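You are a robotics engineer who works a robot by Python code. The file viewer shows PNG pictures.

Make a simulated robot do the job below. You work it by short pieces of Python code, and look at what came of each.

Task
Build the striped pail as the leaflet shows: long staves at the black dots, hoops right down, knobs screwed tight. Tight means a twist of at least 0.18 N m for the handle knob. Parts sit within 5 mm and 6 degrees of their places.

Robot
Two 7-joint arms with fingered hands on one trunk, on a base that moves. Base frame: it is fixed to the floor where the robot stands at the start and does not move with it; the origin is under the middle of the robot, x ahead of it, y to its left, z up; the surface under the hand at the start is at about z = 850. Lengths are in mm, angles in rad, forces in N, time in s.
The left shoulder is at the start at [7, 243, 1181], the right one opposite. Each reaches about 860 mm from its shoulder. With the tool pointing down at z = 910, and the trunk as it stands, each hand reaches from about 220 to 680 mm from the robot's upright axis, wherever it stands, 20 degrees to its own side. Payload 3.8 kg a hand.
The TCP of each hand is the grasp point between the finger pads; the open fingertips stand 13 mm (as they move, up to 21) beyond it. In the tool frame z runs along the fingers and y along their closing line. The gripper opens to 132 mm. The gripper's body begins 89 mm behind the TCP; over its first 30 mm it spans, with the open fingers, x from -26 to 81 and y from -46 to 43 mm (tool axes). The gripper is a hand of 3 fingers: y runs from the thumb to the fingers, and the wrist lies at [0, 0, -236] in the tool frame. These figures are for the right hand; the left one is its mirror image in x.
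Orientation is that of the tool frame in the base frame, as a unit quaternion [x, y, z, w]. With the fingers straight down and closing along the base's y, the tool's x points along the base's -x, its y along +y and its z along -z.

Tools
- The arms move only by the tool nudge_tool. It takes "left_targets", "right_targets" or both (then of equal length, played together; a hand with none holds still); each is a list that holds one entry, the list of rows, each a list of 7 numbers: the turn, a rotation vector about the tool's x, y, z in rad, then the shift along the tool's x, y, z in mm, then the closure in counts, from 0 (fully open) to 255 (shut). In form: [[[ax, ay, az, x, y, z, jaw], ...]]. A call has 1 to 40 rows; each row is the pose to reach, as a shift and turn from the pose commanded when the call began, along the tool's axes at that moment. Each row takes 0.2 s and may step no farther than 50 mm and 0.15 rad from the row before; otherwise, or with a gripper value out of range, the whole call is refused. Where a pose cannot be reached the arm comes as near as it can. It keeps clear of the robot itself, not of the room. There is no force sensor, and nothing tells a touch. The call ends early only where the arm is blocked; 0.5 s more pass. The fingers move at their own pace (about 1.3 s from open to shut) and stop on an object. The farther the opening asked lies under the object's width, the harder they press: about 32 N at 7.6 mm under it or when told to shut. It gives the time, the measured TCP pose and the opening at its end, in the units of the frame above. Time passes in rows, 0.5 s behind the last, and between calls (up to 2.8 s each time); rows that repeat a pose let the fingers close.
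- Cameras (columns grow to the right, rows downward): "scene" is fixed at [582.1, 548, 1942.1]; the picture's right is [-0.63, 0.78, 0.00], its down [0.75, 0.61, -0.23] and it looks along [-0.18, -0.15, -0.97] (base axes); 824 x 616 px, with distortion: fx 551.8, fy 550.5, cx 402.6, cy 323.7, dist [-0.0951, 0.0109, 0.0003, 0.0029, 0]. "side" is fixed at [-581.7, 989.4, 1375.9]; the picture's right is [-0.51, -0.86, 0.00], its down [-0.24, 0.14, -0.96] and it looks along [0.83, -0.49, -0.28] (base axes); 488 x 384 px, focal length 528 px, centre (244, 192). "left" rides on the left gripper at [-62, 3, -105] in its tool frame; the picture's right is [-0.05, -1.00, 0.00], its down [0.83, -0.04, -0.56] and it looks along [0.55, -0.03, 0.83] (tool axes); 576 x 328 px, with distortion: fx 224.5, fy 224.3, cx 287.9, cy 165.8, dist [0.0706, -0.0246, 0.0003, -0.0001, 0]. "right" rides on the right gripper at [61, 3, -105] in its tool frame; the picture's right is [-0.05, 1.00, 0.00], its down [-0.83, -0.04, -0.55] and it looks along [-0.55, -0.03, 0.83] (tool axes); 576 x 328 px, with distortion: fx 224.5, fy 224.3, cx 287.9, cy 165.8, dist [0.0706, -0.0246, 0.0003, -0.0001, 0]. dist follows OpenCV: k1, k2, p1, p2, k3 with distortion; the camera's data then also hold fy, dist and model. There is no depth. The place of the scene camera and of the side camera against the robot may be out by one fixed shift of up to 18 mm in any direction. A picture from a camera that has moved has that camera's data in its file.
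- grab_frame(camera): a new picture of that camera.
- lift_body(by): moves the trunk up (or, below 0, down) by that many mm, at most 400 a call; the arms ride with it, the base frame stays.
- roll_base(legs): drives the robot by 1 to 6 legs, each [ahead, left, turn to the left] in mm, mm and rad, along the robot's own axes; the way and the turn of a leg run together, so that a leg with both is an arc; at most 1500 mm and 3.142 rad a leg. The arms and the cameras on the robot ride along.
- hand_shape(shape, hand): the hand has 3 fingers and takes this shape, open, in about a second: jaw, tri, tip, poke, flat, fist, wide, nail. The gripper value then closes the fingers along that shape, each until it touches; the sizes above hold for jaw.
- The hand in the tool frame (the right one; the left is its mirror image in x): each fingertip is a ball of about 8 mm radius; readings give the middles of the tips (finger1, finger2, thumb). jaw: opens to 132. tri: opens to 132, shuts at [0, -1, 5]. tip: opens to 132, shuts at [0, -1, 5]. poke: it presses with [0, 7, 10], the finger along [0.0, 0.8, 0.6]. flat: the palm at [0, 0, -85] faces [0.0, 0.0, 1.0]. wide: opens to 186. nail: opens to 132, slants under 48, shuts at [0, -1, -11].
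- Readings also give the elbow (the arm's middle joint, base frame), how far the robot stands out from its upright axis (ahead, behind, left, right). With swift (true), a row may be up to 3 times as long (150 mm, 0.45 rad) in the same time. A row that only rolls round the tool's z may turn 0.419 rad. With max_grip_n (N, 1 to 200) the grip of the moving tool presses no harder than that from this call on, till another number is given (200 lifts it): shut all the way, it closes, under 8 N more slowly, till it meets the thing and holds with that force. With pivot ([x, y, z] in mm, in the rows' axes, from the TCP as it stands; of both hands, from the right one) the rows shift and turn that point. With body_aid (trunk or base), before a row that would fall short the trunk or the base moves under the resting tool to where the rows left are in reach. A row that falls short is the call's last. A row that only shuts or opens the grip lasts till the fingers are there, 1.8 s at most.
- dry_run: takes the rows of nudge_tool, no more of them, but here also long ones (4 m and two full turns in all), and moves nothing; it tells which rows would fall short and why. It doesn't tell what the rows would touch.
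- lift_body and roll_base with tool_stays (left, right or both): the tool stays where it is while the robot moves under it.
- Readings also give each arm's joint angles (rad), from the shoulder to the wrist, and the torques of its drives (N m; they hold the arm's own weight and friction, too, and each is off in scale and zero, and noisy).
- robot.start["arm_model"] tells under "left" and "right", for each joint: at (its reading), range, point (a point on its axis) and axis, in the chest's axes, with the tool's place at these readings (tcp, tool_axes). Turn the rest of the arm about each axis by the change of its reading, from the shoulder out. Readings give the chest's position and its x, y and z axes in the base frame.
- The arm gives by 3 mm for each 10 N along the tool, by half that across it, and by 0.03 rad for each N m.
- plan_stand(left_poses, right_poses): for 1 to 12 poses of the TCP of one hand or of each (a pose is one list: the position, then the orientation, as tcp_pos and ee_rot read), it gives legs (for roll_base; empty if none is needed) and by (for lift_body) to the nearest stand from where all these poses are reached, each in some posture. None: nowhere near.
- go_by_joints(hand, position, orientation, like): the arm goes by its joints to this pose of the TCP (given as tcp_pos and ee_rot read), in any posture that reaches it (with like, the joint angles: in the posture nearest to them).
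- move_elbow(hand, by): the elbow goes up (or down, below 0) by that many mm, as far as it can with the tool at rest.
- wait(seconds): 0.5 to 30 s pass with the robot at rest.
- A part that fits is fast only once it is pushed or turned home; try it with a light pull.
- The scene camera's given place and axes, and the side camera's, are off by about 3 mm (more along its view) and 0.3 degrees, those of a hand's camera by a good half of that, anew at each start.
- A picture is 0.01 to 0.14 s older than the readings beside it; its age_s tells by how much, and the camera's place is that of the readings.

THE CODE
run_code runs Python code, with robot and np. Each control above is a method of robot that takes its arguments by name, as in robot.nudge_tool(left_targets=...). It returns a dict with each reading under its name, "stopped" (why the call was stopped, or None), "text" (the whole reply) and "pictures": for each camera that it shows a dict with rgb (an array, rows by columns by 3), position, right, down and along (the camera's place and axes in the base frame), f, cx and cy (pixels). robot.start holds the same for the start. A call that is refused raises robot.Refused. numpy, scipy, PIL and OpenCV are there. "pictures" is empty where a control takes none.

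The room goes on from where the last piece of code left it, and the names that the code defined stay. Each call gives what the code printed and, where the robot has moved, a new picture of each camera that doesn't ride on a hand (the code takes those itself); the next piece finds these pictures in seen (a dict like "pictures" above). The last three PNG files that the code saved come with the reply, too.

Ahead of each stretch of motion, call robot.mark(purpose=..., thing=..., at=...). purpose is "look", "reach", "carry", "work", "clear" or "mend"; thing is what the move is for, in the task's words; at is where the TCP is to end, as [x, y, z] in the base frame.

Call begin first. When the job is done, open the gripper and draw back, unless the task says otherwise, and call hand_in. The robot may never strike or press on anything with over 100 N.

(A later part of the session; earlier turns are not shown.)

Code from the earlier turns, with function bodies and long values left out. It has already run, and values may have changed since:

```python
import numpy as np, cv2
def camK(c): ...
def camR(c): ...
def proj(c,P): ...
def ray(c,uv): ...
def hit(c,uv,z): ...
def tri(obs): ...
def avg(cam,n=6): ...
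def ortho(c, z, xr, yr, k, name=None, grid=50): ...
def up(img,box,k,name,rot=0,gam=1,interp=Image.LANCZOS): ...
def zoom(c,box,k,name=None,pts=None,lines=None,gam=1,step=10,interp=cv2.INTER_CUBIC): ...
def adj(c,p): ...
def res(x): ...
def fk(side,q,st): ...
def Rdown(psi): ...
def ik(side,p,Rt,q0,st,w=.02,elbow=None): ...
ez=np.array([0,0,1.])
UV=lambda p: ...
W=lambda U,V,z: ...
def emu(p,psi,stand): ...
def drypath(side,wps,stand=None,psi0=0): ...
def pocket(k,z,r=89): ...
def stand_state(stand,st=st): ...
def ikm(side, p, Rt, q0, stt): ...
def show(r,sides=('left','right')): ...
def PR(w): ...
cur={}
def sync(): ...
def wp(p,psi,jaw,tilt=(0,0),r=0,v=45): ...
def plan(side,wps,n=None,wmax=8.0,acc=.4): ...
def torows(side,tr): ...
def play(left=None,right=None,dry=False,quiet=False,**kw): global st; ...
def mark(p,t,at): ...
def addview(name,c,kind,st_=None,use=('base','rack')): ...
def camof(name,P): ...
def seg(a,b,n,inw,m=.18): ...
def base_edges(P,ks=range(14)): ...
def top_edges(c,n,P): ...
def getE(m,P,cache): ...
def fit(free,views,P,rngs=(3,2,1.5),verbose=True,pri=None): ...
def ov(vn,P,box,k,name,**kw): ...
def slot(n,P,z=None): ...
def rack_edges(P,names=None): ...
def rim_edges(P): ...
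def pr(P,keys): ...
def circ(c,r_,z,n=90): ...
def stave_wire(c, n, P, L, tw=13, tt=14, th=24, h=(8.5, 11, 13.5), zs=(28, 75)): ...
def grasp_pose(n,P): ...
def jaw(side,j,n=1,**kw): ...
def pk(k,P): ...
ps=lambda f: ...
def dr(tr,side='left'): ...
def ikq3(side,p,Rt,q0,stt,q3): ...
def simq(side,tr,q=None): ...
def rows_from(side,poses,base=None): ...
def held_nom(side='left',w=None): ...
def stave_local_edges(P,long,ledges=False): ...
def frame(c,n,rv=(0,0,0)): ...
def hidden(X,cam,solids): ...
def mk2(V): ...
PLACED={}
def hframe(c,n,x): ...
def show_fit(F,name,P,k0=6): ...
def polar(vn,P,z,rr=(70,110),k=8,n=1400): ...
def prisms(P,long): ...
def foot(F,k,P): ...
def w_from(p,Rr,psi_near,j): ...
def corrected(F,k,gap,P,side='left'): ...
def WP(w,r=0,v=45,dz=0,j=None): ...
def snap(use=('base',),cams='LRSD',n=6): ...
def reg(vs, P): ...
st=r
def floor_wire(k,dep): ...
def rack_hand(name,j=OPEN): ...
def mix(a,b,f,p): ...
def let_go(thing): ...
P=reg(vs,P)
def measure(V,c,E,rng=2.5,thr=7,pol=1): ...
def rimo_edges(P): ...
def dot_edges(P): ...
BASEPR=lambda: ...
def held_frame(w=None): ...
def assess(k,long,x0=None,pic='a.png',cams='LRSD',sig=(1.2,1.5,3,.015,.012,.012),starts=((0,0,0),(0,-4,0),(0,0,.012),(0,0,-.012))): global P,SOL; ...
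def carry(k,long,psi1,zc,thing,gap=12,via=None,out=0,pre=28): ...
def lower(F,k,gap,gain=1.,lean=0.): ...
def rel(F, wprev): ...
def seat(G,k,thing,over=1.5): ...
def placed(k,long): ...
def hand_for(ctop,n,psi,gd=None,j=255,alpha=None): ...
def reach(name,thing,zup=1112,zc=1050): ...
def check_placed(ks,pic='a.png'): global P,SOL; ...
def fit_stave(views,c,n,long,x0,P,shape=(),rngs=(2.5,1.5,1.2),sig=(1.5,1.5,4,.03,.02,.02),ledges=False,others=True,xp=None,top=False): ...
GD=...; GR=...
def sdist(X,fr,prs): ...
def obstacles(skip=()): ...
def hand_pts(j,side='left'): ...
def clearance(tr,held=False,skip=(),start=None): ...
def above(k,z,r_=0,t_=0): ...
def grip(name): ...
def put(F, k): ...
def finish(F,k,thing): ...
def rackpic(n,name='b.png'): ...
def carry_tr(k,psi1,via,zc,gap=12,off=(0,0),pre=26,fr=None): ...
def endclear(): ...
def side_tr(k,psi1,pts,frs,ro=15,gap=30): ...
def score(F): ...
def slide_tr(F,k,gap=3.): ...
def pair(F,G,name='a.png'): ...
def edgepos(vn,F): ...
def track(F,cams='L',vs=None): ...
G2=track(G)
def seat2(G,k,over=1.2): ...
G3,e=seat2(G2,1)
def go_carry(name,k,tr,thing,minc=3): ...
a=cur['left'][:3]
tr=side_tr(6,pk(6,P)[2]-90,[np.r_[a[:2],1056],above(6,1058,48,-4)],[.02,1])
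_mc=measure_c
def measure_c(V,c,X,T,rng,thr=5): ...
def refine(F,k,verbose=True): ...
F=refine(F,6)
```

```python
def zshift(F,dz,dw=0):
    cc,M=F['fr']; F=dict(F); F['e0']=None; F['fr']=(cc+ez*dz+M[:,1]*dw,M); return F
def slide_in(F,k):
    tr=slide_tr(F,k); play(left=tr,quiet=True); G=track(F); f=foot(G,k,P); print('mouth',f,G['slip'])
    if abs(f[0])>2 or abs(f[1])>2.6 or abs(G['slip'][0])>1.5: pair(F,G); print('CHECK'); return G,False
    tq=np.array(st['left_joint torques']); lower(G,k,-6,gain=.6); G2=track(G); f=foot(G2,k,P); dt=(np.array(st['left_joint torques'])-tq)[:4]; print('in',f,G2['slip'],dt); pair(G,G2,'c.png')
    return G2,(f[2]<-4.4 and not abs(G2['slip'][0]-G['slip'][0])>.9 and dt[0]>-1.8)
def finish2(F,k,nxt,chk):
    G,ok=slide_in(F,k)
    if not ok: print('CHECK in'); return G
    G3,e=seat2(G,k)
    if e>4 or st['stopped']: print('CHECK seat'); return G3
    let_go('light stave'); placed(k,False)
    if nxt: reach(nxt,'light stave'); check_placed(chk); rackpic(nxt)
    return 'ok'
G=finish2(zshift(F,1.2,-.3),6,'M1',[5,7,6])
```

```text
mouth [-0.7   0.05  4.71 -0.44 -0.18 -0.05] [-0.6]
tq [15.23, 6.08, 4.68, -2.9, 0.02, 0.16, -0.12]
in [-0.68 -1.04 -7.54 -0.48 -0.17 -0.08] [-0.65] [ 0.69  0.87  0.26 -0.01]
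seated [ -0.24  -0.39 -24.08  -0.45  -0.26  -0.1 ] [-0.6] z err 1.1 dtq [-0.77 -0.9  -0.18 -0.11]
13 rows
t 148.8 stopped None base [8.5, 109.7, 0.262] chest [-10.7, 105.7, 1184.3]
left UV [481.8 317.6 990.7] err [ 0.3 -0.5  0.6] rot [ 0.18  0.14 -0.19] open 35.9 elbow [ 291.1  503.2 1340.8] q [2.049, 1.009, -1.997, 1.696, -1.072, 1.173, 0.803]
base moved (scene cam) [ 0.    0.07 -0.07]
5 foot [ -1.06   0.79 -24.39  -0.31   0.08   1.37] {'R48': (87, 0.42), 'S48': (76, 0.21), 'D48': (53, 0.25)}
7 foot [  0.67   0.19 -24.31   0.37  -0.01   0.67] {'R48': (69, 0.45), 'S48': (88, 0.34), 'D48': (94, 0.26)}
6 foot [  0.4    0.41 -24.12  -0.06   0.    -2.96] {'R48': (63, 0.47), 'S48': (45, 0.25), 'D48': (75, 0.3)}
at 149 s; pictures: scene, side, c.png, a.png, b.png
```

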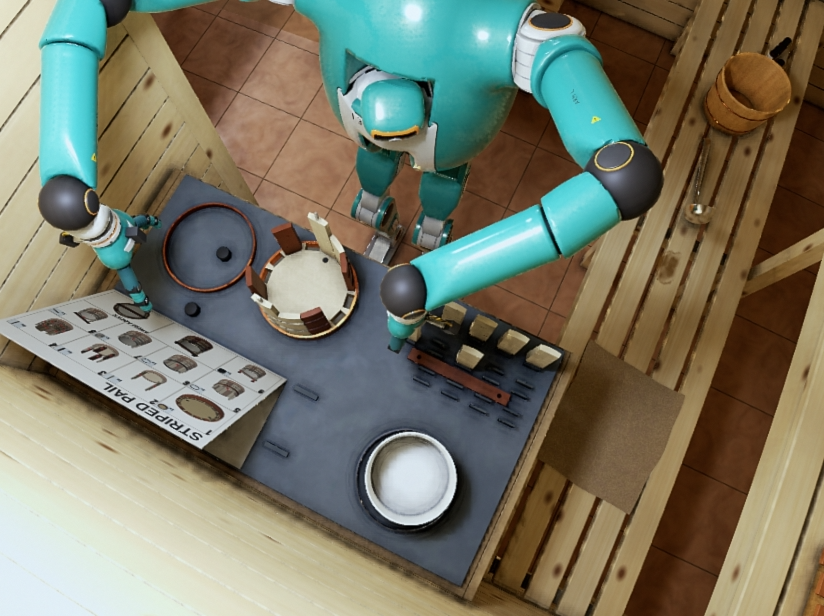

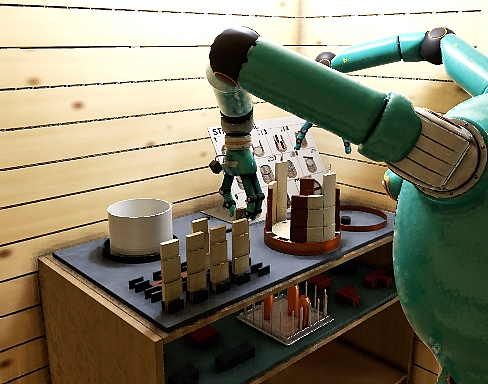

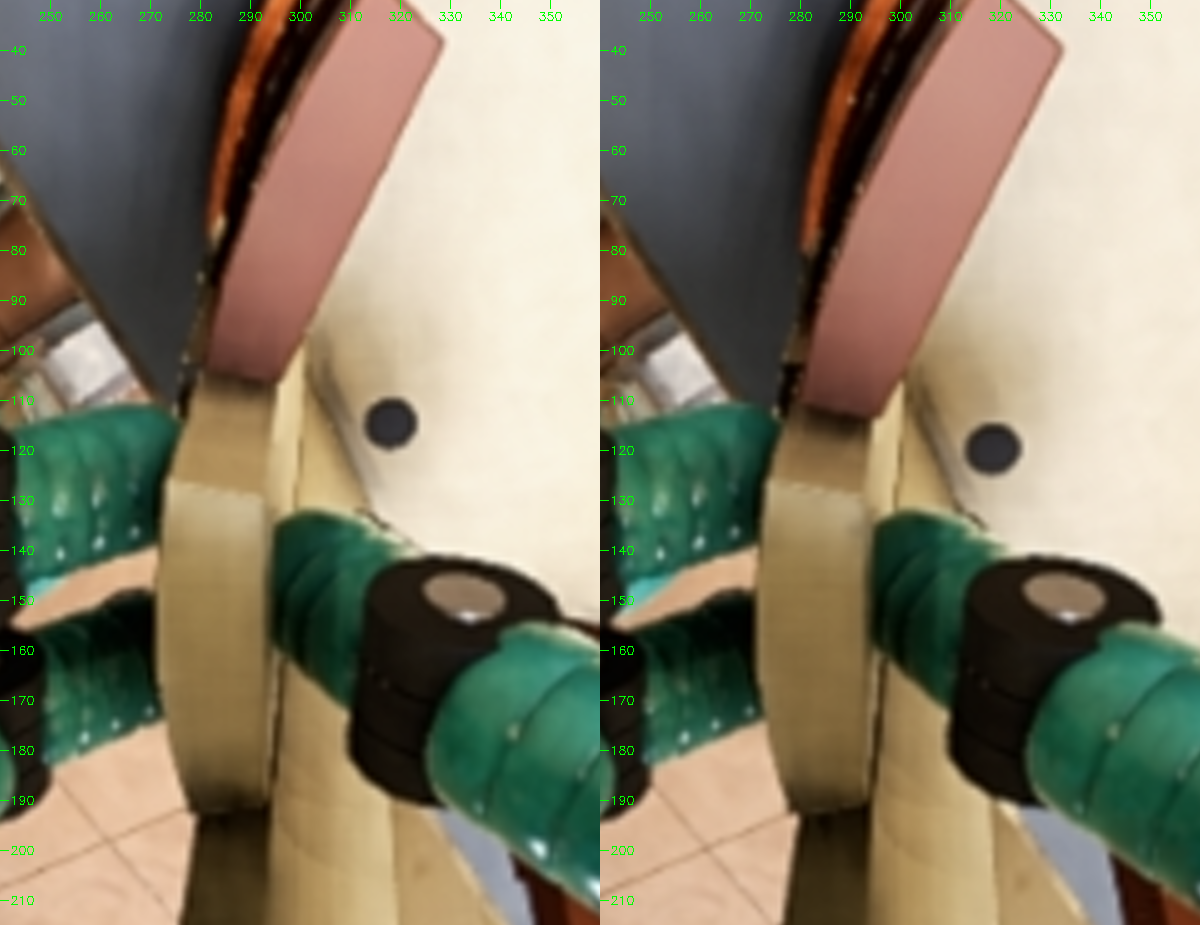

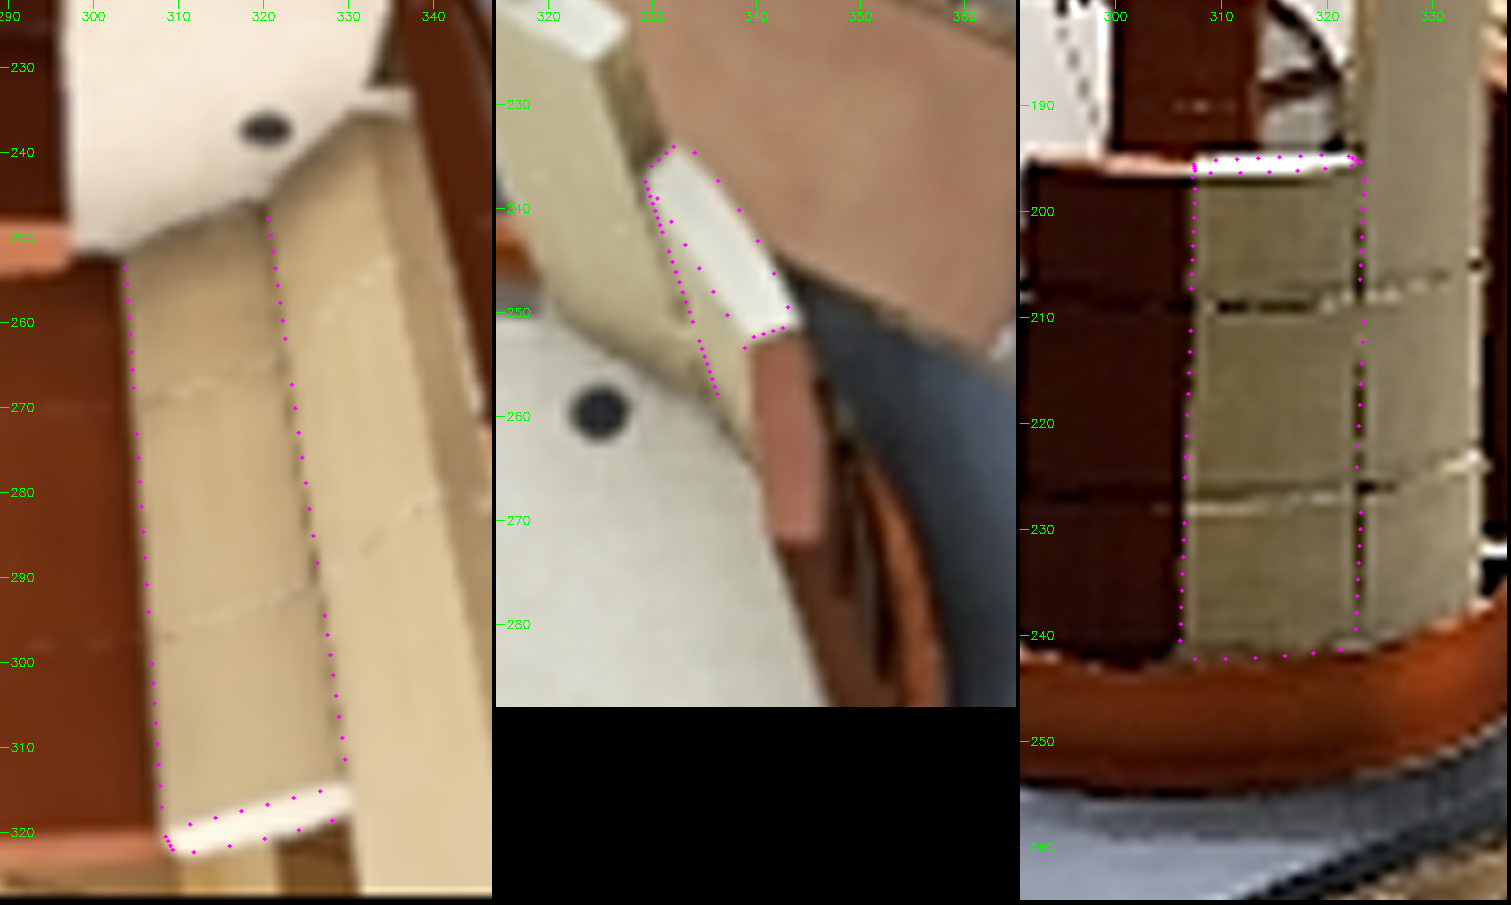

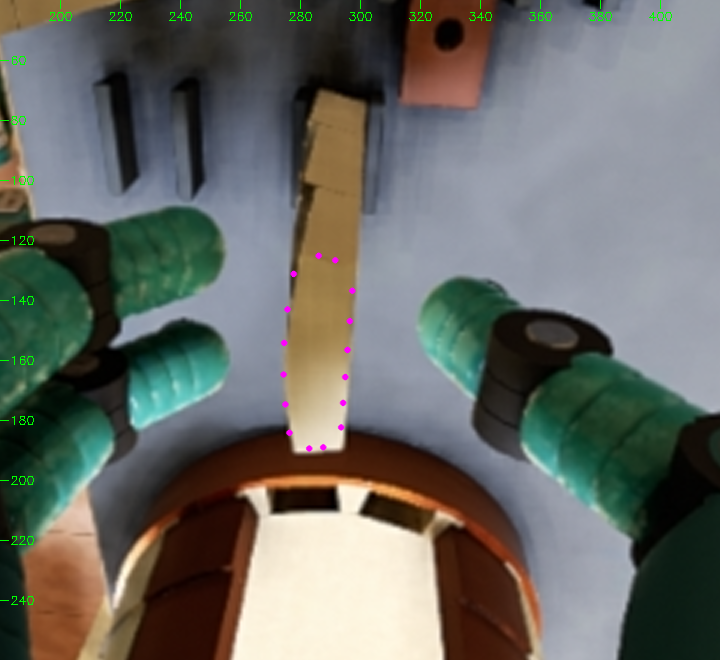

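```python
grip('M1')
a=cur['left'][:3]
tr=side_tr(8,pk(8,P)[2]-90,[np.r_[a[:2],1056],W(362,165,1058),W(355,85,1058),above(8,1056,40,0)],[.02,.6,.9,1])
F=go_carry('M1',8,tr,'light stave')
```

```text
grip 7.8 [[-11.8, 10.5, 5.3], [12.3, 10.4, 4.5], [0.5, -11.7, 2.8]]
13 {('hand', 7): (-3.5, 10), ('held', 7): (4.6, 12), ('held', 9): (4.6, 12)}
NOT DONE every row is in reach
at 151 s; pictures: scene, side
```

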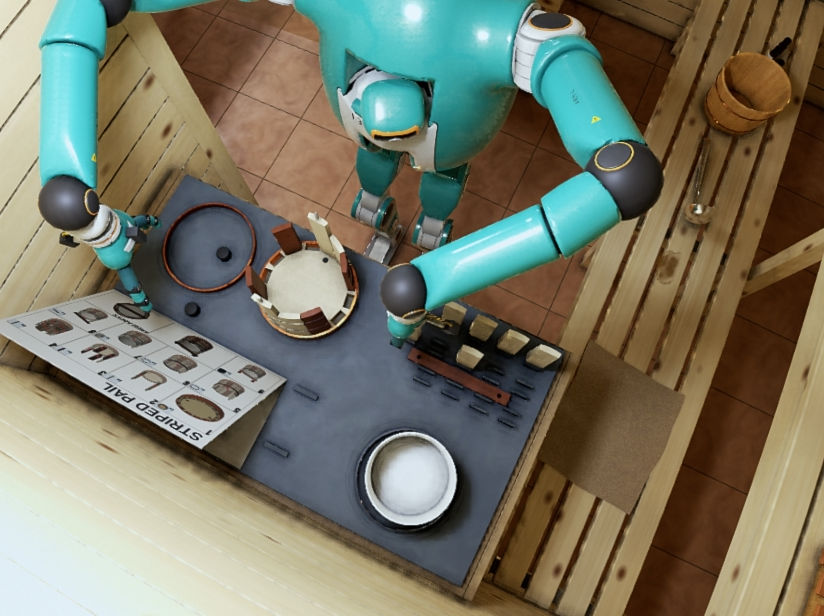

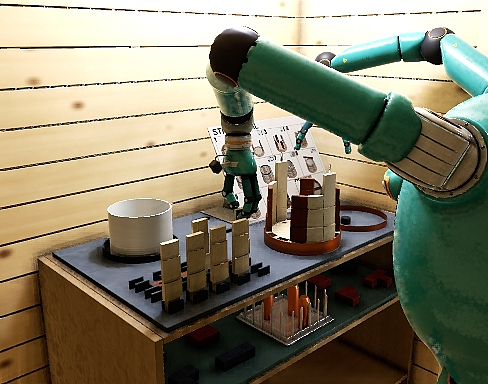

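```python
tr=side_tr(8,pk(8,P)[2]-90,[np.r_[a[:2],1056],W(366,165,1104),W(360,80,1108),above(8,1090,32,5)],[.02,.6,.95,1])
F=go_carry('M1',8,tr,'light stave')
```

```text
14 {('hand', 7): (6.7, 13), ('held', 7): (4.6, 13), ('held', 9): (4.6, 13)}
14 rows
t 153.8 stopped None base [8.5, 109.7, 0.262] chest [-10.7, 106.9, 1183.4]
left UV [ 391.5   60.1 1051.8] err [-0.3  0.8 -0.4] rot [-0.08 -0.02  0.3 ] open 7.8 elbow [ 297.9  318.1 1406.8] q [2.356, 0.492, -1.876, 1.656, -0.78, 1.105, 1.611]
x [-0.308  0.435 -0.08  -0.015 -0.004  0.086] {'L49': (101, 0.69), 'R49': (39, 0.71), 'S49': (23, 0.35), 'D49': (64, 0.24)} 
foot [14.21 -0.27 29.94 -0.85 -0.29  4.92] view corr [np.float64(0.9), np.float64(-1.1), np.float64(0.1), np.float64(-1.2), np.float64(-1.0), np.float64(-0.9)]
refined [-0.326  0.431 -0.059 -0.015 -0.004  0.09 ] [14.18 -0.25 29.96 -0.85 -0.28  5.17] [76.5, 24.8, 17.3, 54.7]
at 154 s; pictures: scene, side, a.png
```

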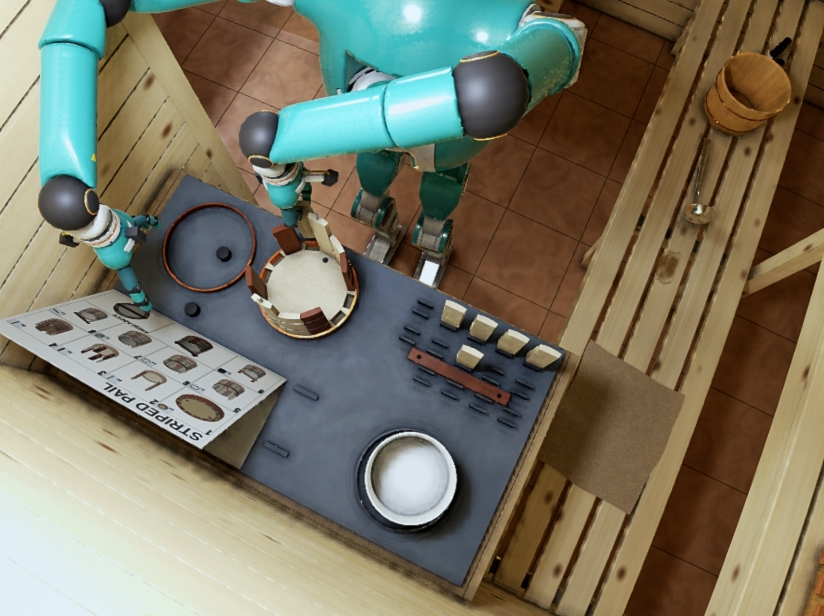

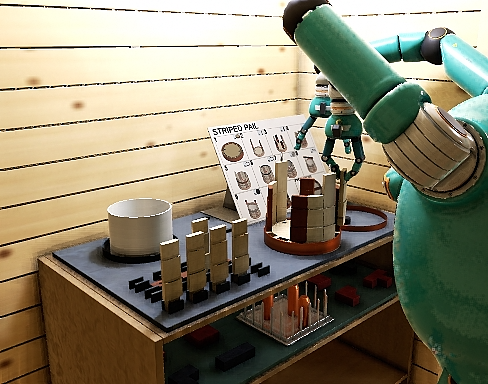

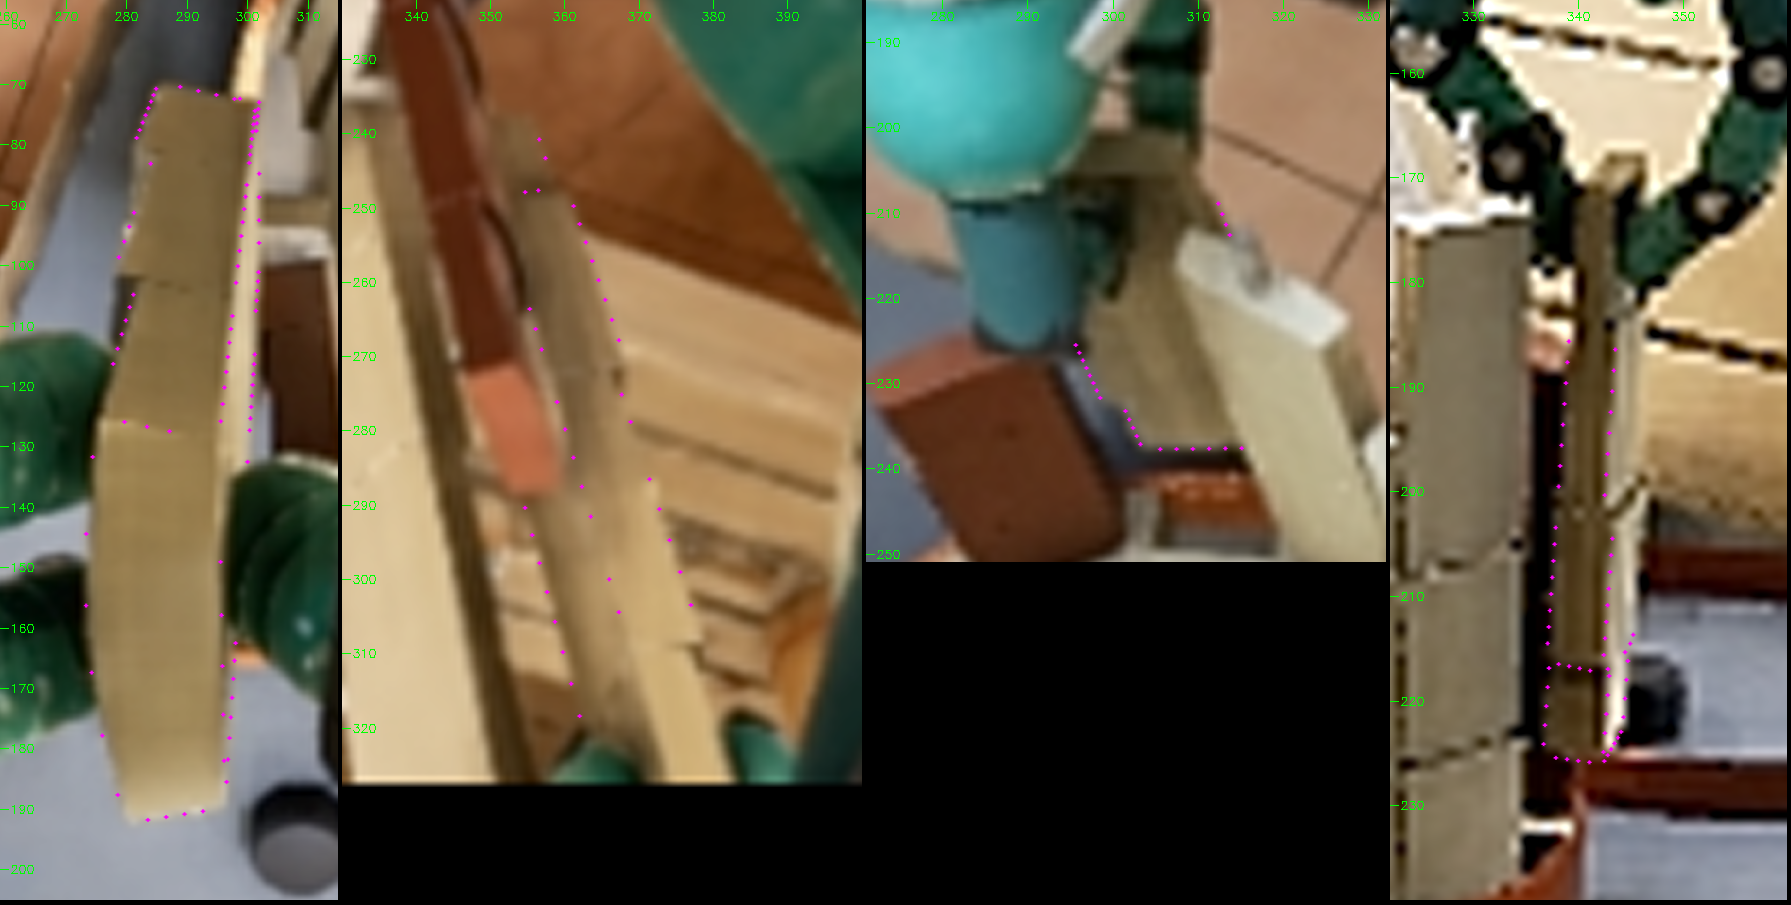

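```python
G=finish2(zshift(F,.5),8,'M3',[7,9,8])
```

```text
mouth [ 0.72 -1.84  3.24  0.14 -0.17 -0.05] [0.85]
tq [13.81, 6.52, 3.69, -3.46, -0.09, -0.14, -0.07]
in [ 0.06 -0.49 -5.83  0.12 -0.22 -0.12] [0.85] [ 0.04 -0.51 -0.01 -0.12]
seated [  0.45   0.33 -24.31   0.09  -0.07  -0.03] [-0.8] z err 2.3 dtq [-0.56 -0.39 -0.46  0.38]
17 rows
t 163.4 stopped None base [8.5, 109.7, 0.262] chest [-10.7, 107.0, 1183.3]
left UV [482.7 438.7 989.8] err [ 0.7  0.6 -0.3] rot [-0.08 -0.37  0.14] open 35.4 elbow [ 246.9  566.2 1331.7] q [2.021, 1.25, -2.049, 1.665, -1.114, 1.22, 0.55]
base moved (scene cam) [-0.01  0.05 -0.06]
7 foot [  1.73   0.36 -24.41   0.68   0.09  -0.25] {'R53': (43, 0.48), 'S53': (78, 0.23), 'D53': (94, 0.32)}
9 foot [  0.39  -0.02 -24.54   0.14   0.04   0.04] {'R53': (73, 0.46), 'S53': (97, 0.53), 'D53': (35, 0.25)}
8 foot [  0.72  -0.46 -24.41   0.16  -0.12   2.11] {'R53': (44, 0.33), 'S53': (63, 0.48), 'D53': (63, 0.34)}
at 163 s; pictures: scene, side, c.png, a.png, b.png
```

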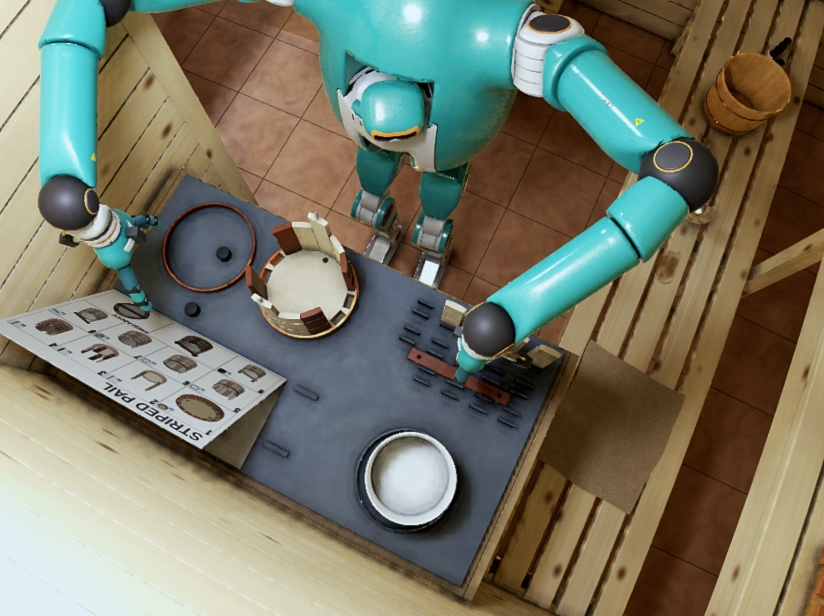

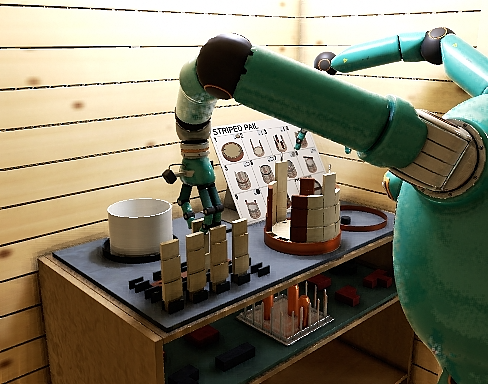

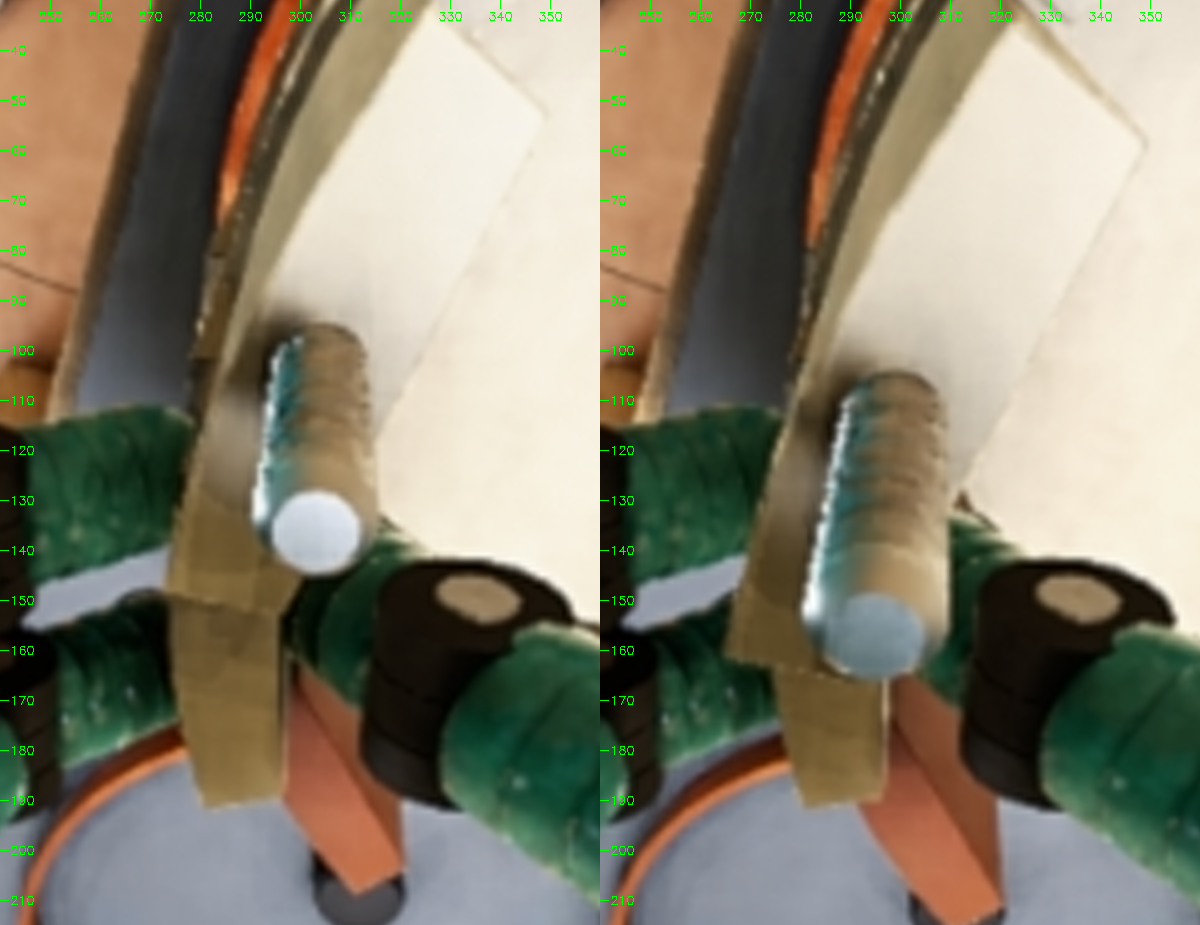

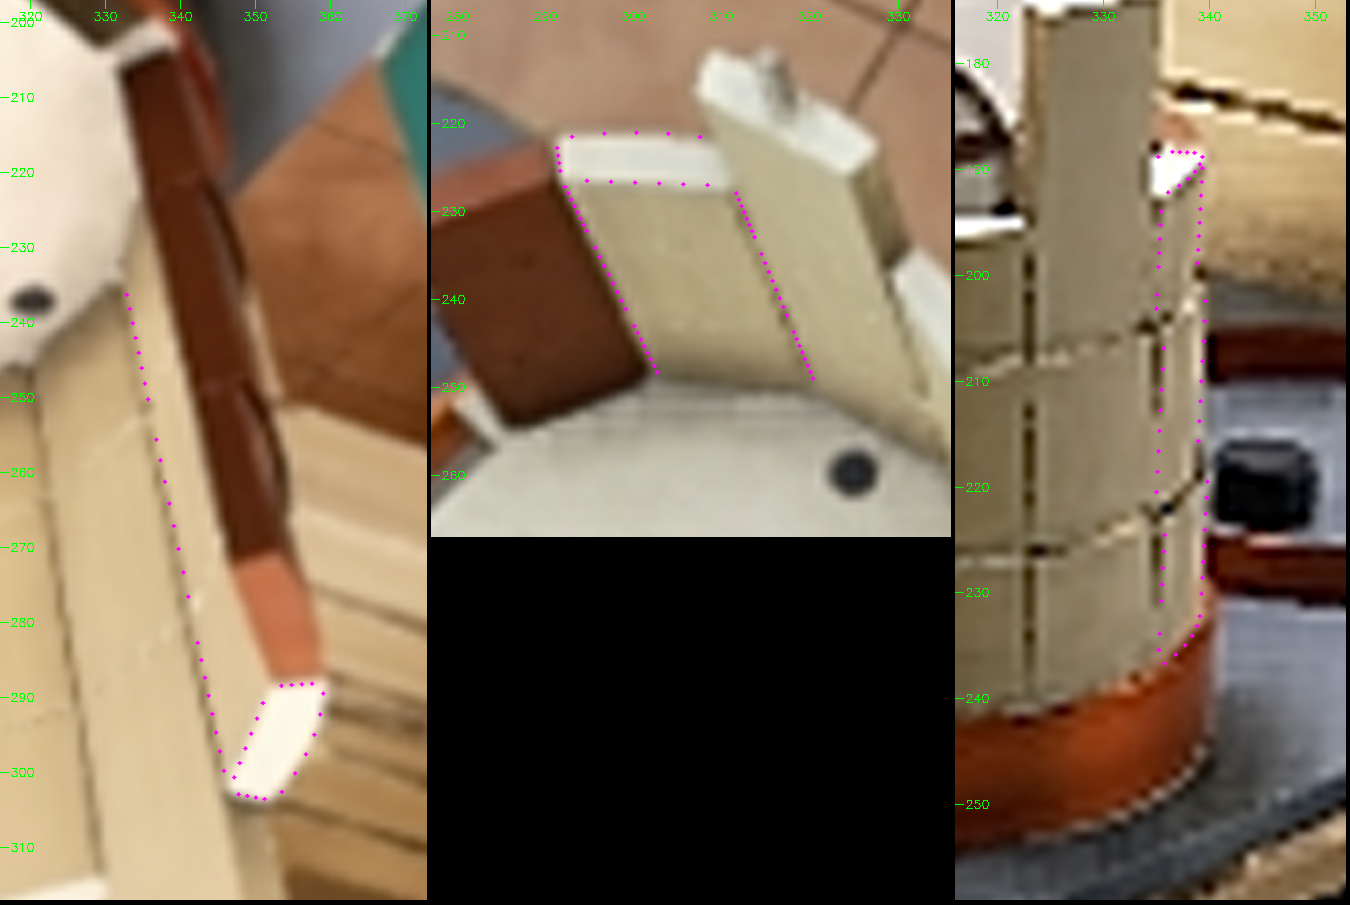

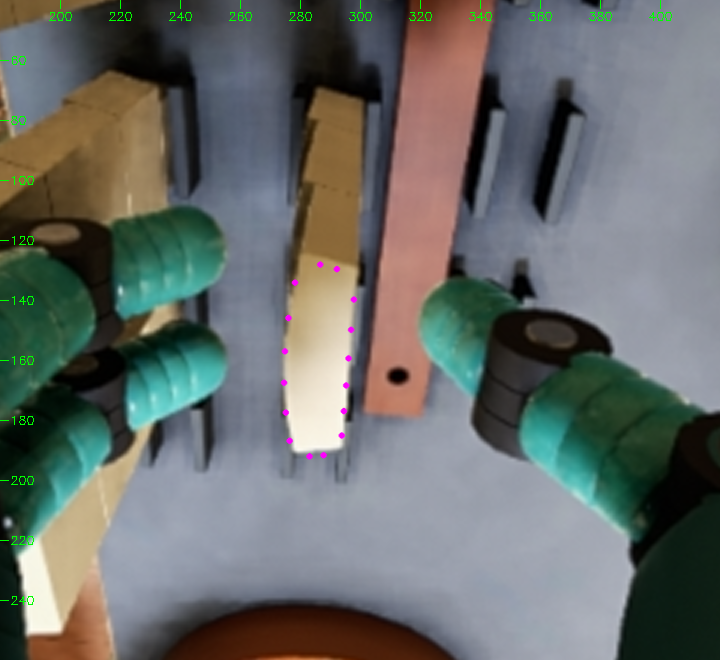

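```python
grip('M3')
a=cur['left'][:3]
tr=side_tr(13,pk(13,P)[2]-450,[np.r_[a[:2],1100],W(492,300,1152),W(505,110,1156),above(13,1156,-12,-12),above(13,1150,17,-5),above(13,1110,17,-1)],[.1,.42,.92,1,1,1])
F=go_carry('M3',13,tr,'light stave')
```

```text
grip 6.5 [[-11.6, 10.2, 4.8], [11.4, 11.2, 4.9], [-0.3, -10.1, 3.0]]
35 {('held', 0): (4.6, 34), ('hand', 0): (6.7, 34), ('held', 12): (2.4, 30)}
NOT DONE every row is in reach
at 165 s; pictures: scene, side
```

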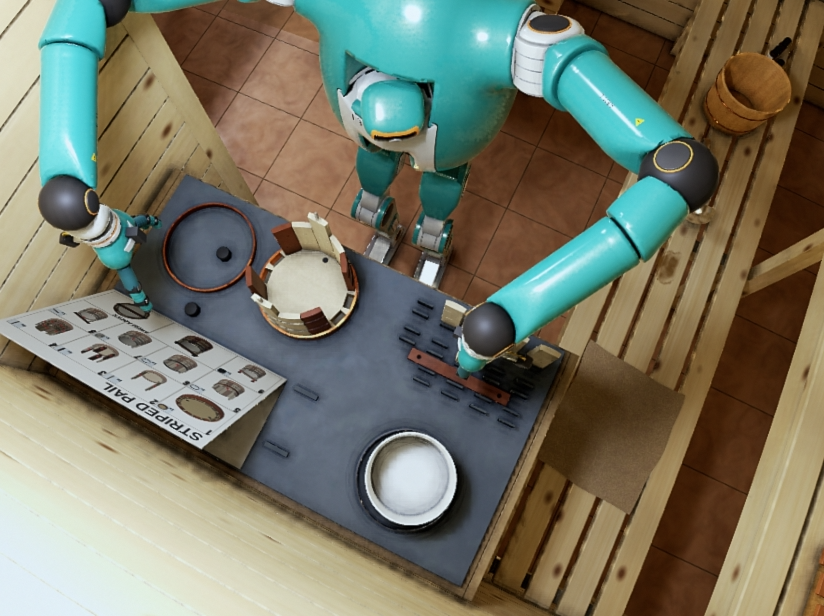

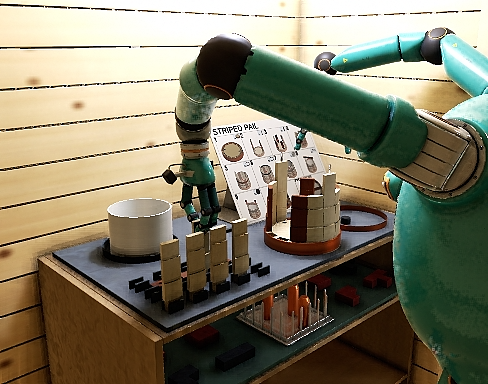

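```python
tr=side_tr(13,pk(13,P)[2]-450,[np.r_[a[:2],1100],W(492,300,1152),W(505,110,1156),above(13,1156,-12,-12),above(13,1152,25,-4),above(13,1105,22,0)],[.1,.42,.92,1,1,1])
F=go_carry('M3',13,tr,'light stave')
```

```text
35 {('held', 0): (3.2, 29), ('hand', 0): (6.7, 34), ('held', 12): (4.6, 34)}
35 rows
t 173.0 stopped None base [8.5, 109.7, 0.262] chest [-10.9, 106.7, 1183.5]
left UV [ 576.4   44.6 1052.2] err [ 0.5 -0.2 -0. ] rot [ 0.06 -0.24  0.08] open 6.4 elbow [ 357.9  261.4 1245.6] q [1.869, 0.173, -1.183, 0.719, -1.562, 1.653, -2.779]
x [ 2.094  1.123  0.274 -0.008  0.004  0.   ] {'L54': (47, 0.73), 'R54': (73, 0.47), 'S54': (61, 0.28), 'D54': (16, 0.3)} 
foot [17.54  1.71 30.28 -0.47  0.24  0.03] view corr [np.float64(0.7), np.float64(0.3), np.float64(-0.3), np.float64(0.3), np.float64(-0.8), np.float64(-1.3)]
refined [ 2.896  0.702  1.122 -0.015  0.007 -0.009] [17.43  1.71 31.14 -0.84  0.41 -0.49] [78.5, 54.5, 49.2, 12.1]
at 173 s; pictures: scene, side, a.png
```

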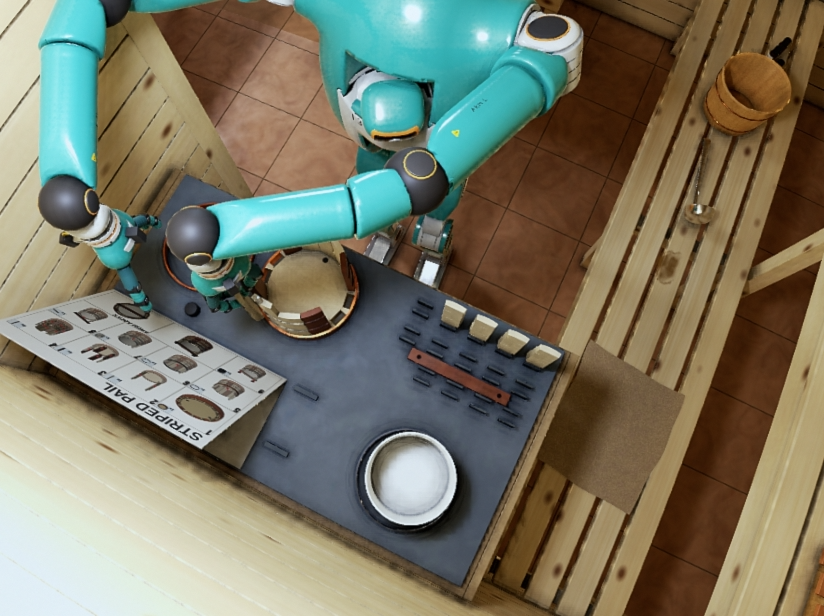

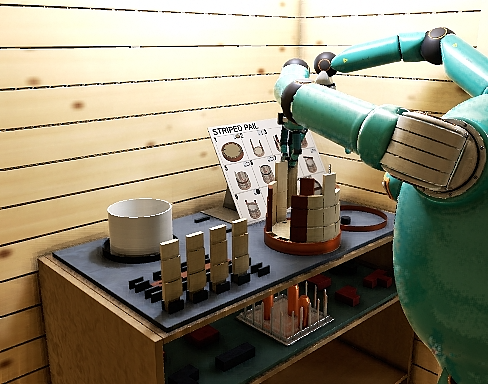

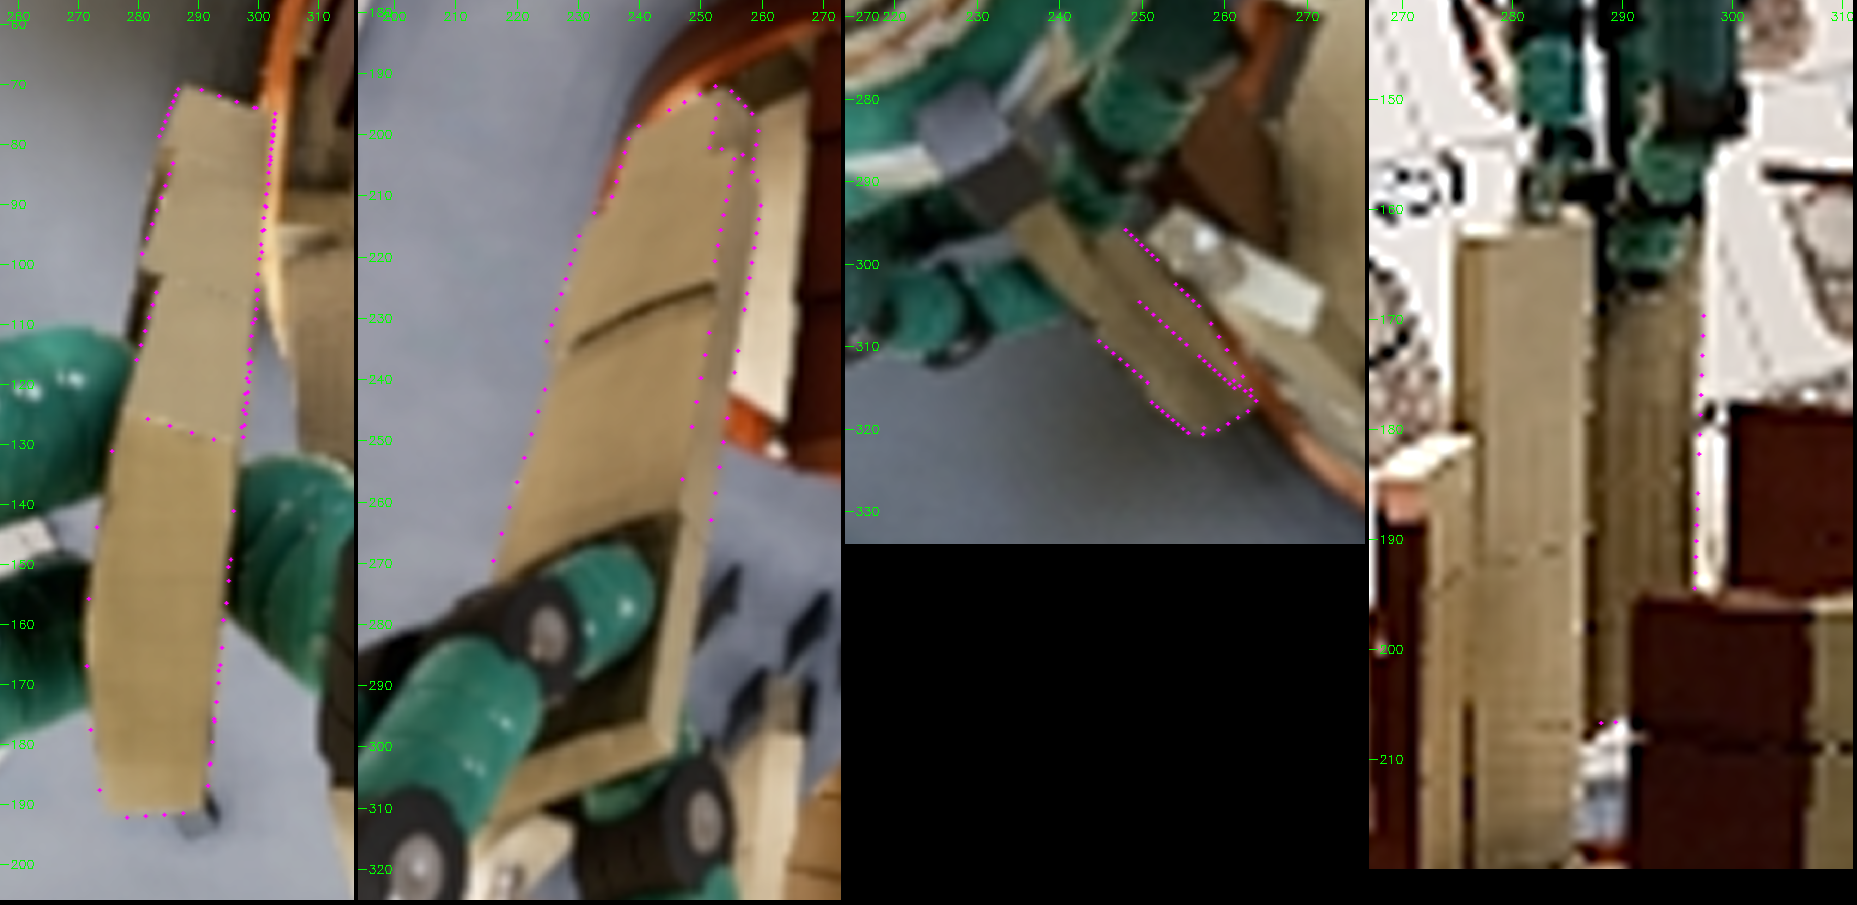

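```python
G=finish2(zshift(F,.3),13,'F2',[0,12,13])
```

```text
mouth [-1.43 -0.05  2.3  -0.25 -0.05  0.06] [-3.45]
CHECK
CHECK in
at 175 s; pictures: scene, side, a.png
```

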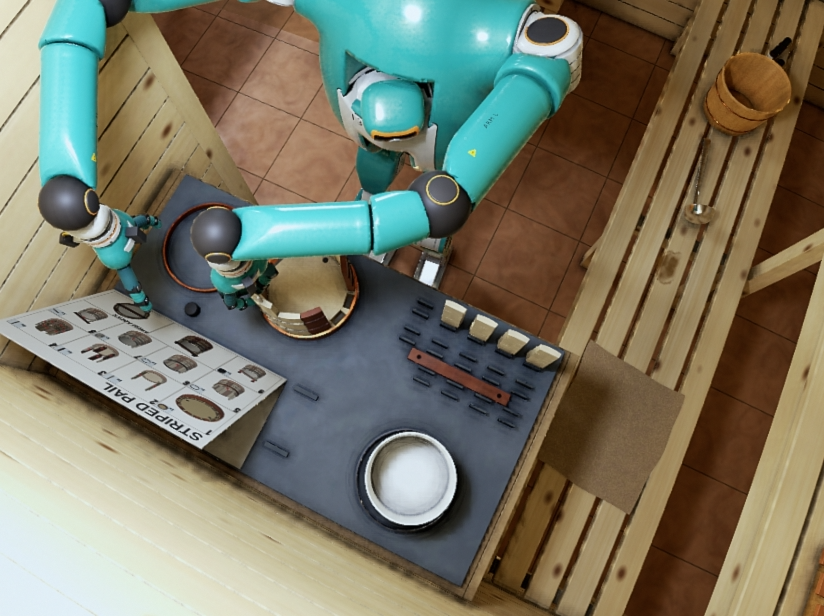

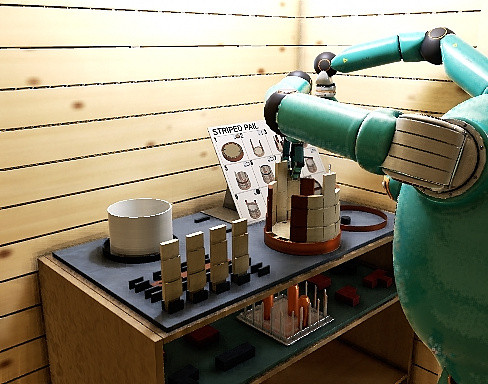

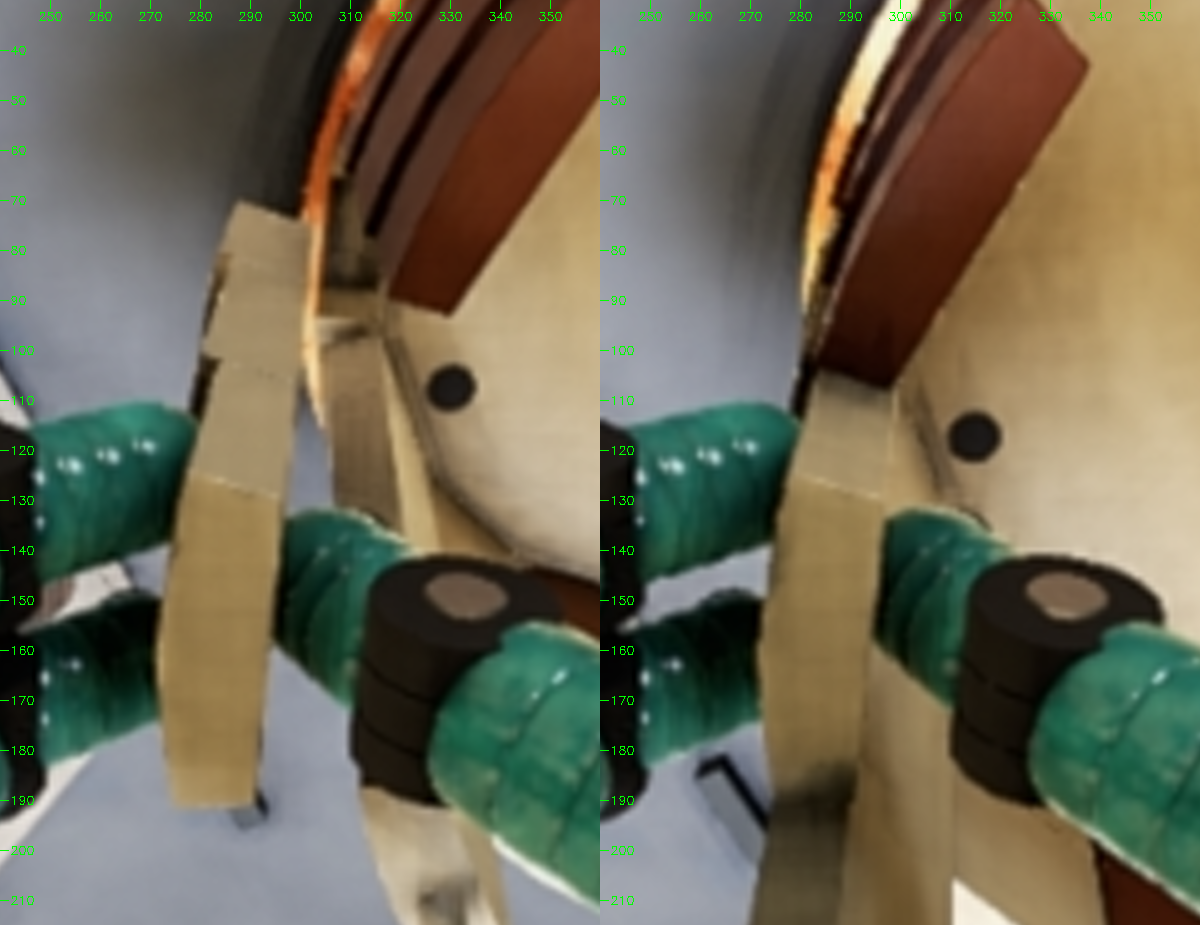

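```python
k=13; tq=np.array(st['left_joint torques']); lower(G,k,-6,gain=.7); G2=track(G); f=foot(G2,k,P); dt=(np.array(st['left_joint torques'])-tq)[:4]; print('in',f,G2['slip'],dt); pair(G,G2,'c.png')
if f[2]<-4.6 and dt[0]>-1.8:
    G3,e=seat2(G2,k)
    if e<4 and not st['stopped']:
        let_go('light stave'); placed(k,False); reach('F2','light stave'); check_placed([0,12,13]); rackpic('F2')
```

```text
tq [17.54, 6.07, 4.73, -0.28, -0.17, -0.21, -0.04]
in [-0.02  0.13 -5.56 -0.1  -0.07  0.06] [-0.1] [0.13 0.22 0.18 0.3 ]
seated [ -0.34  -0.02 -24.39  -0.2   -0.07   0.01] [-0.4] z err 1.9 dtq [-1.28 -1.09 -0.94 -0.54]
34 rows
t 185.9 stopped None base [8.5, 109.7, 0.262] chest [-11.1, 106.9, 1183.7]
left UV [422.3 378.5 990.7] err [0.5 0.2 0.6] rot [ 0.12 -0.11 -0.12] open 35.6 elbow [ 234.9  604.  1248.9] q [1.524, 1.307, -1.297, 1.967, -1.388, 1.518, 0.935]
base moved (scene cam) [-0.01  0.05 -0.06]
0 foot [ -0.38   0.22 -23.91   0.05   0.38   0.53] {'R58': (76, 0.5), 'S58': (89, 0.58), 'D58': (67, 0.27)}
12 foot [ -0.32   0.36 -23.98  -0.01  -0.01  -0.18] {'R58': (73, 0.22), 'S58': (65, 0.35), 'D58': (50, 0.38)}
13 foot [  0.43   0.18 -23.92   0.22  -0.01  -1.79] {'R58': (63, 0.36), 'S58': (51, 0.44), 'D58': (50, 0.37)}
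at 186 s; pictures: scene, side, c.png, a.png, b.png
```

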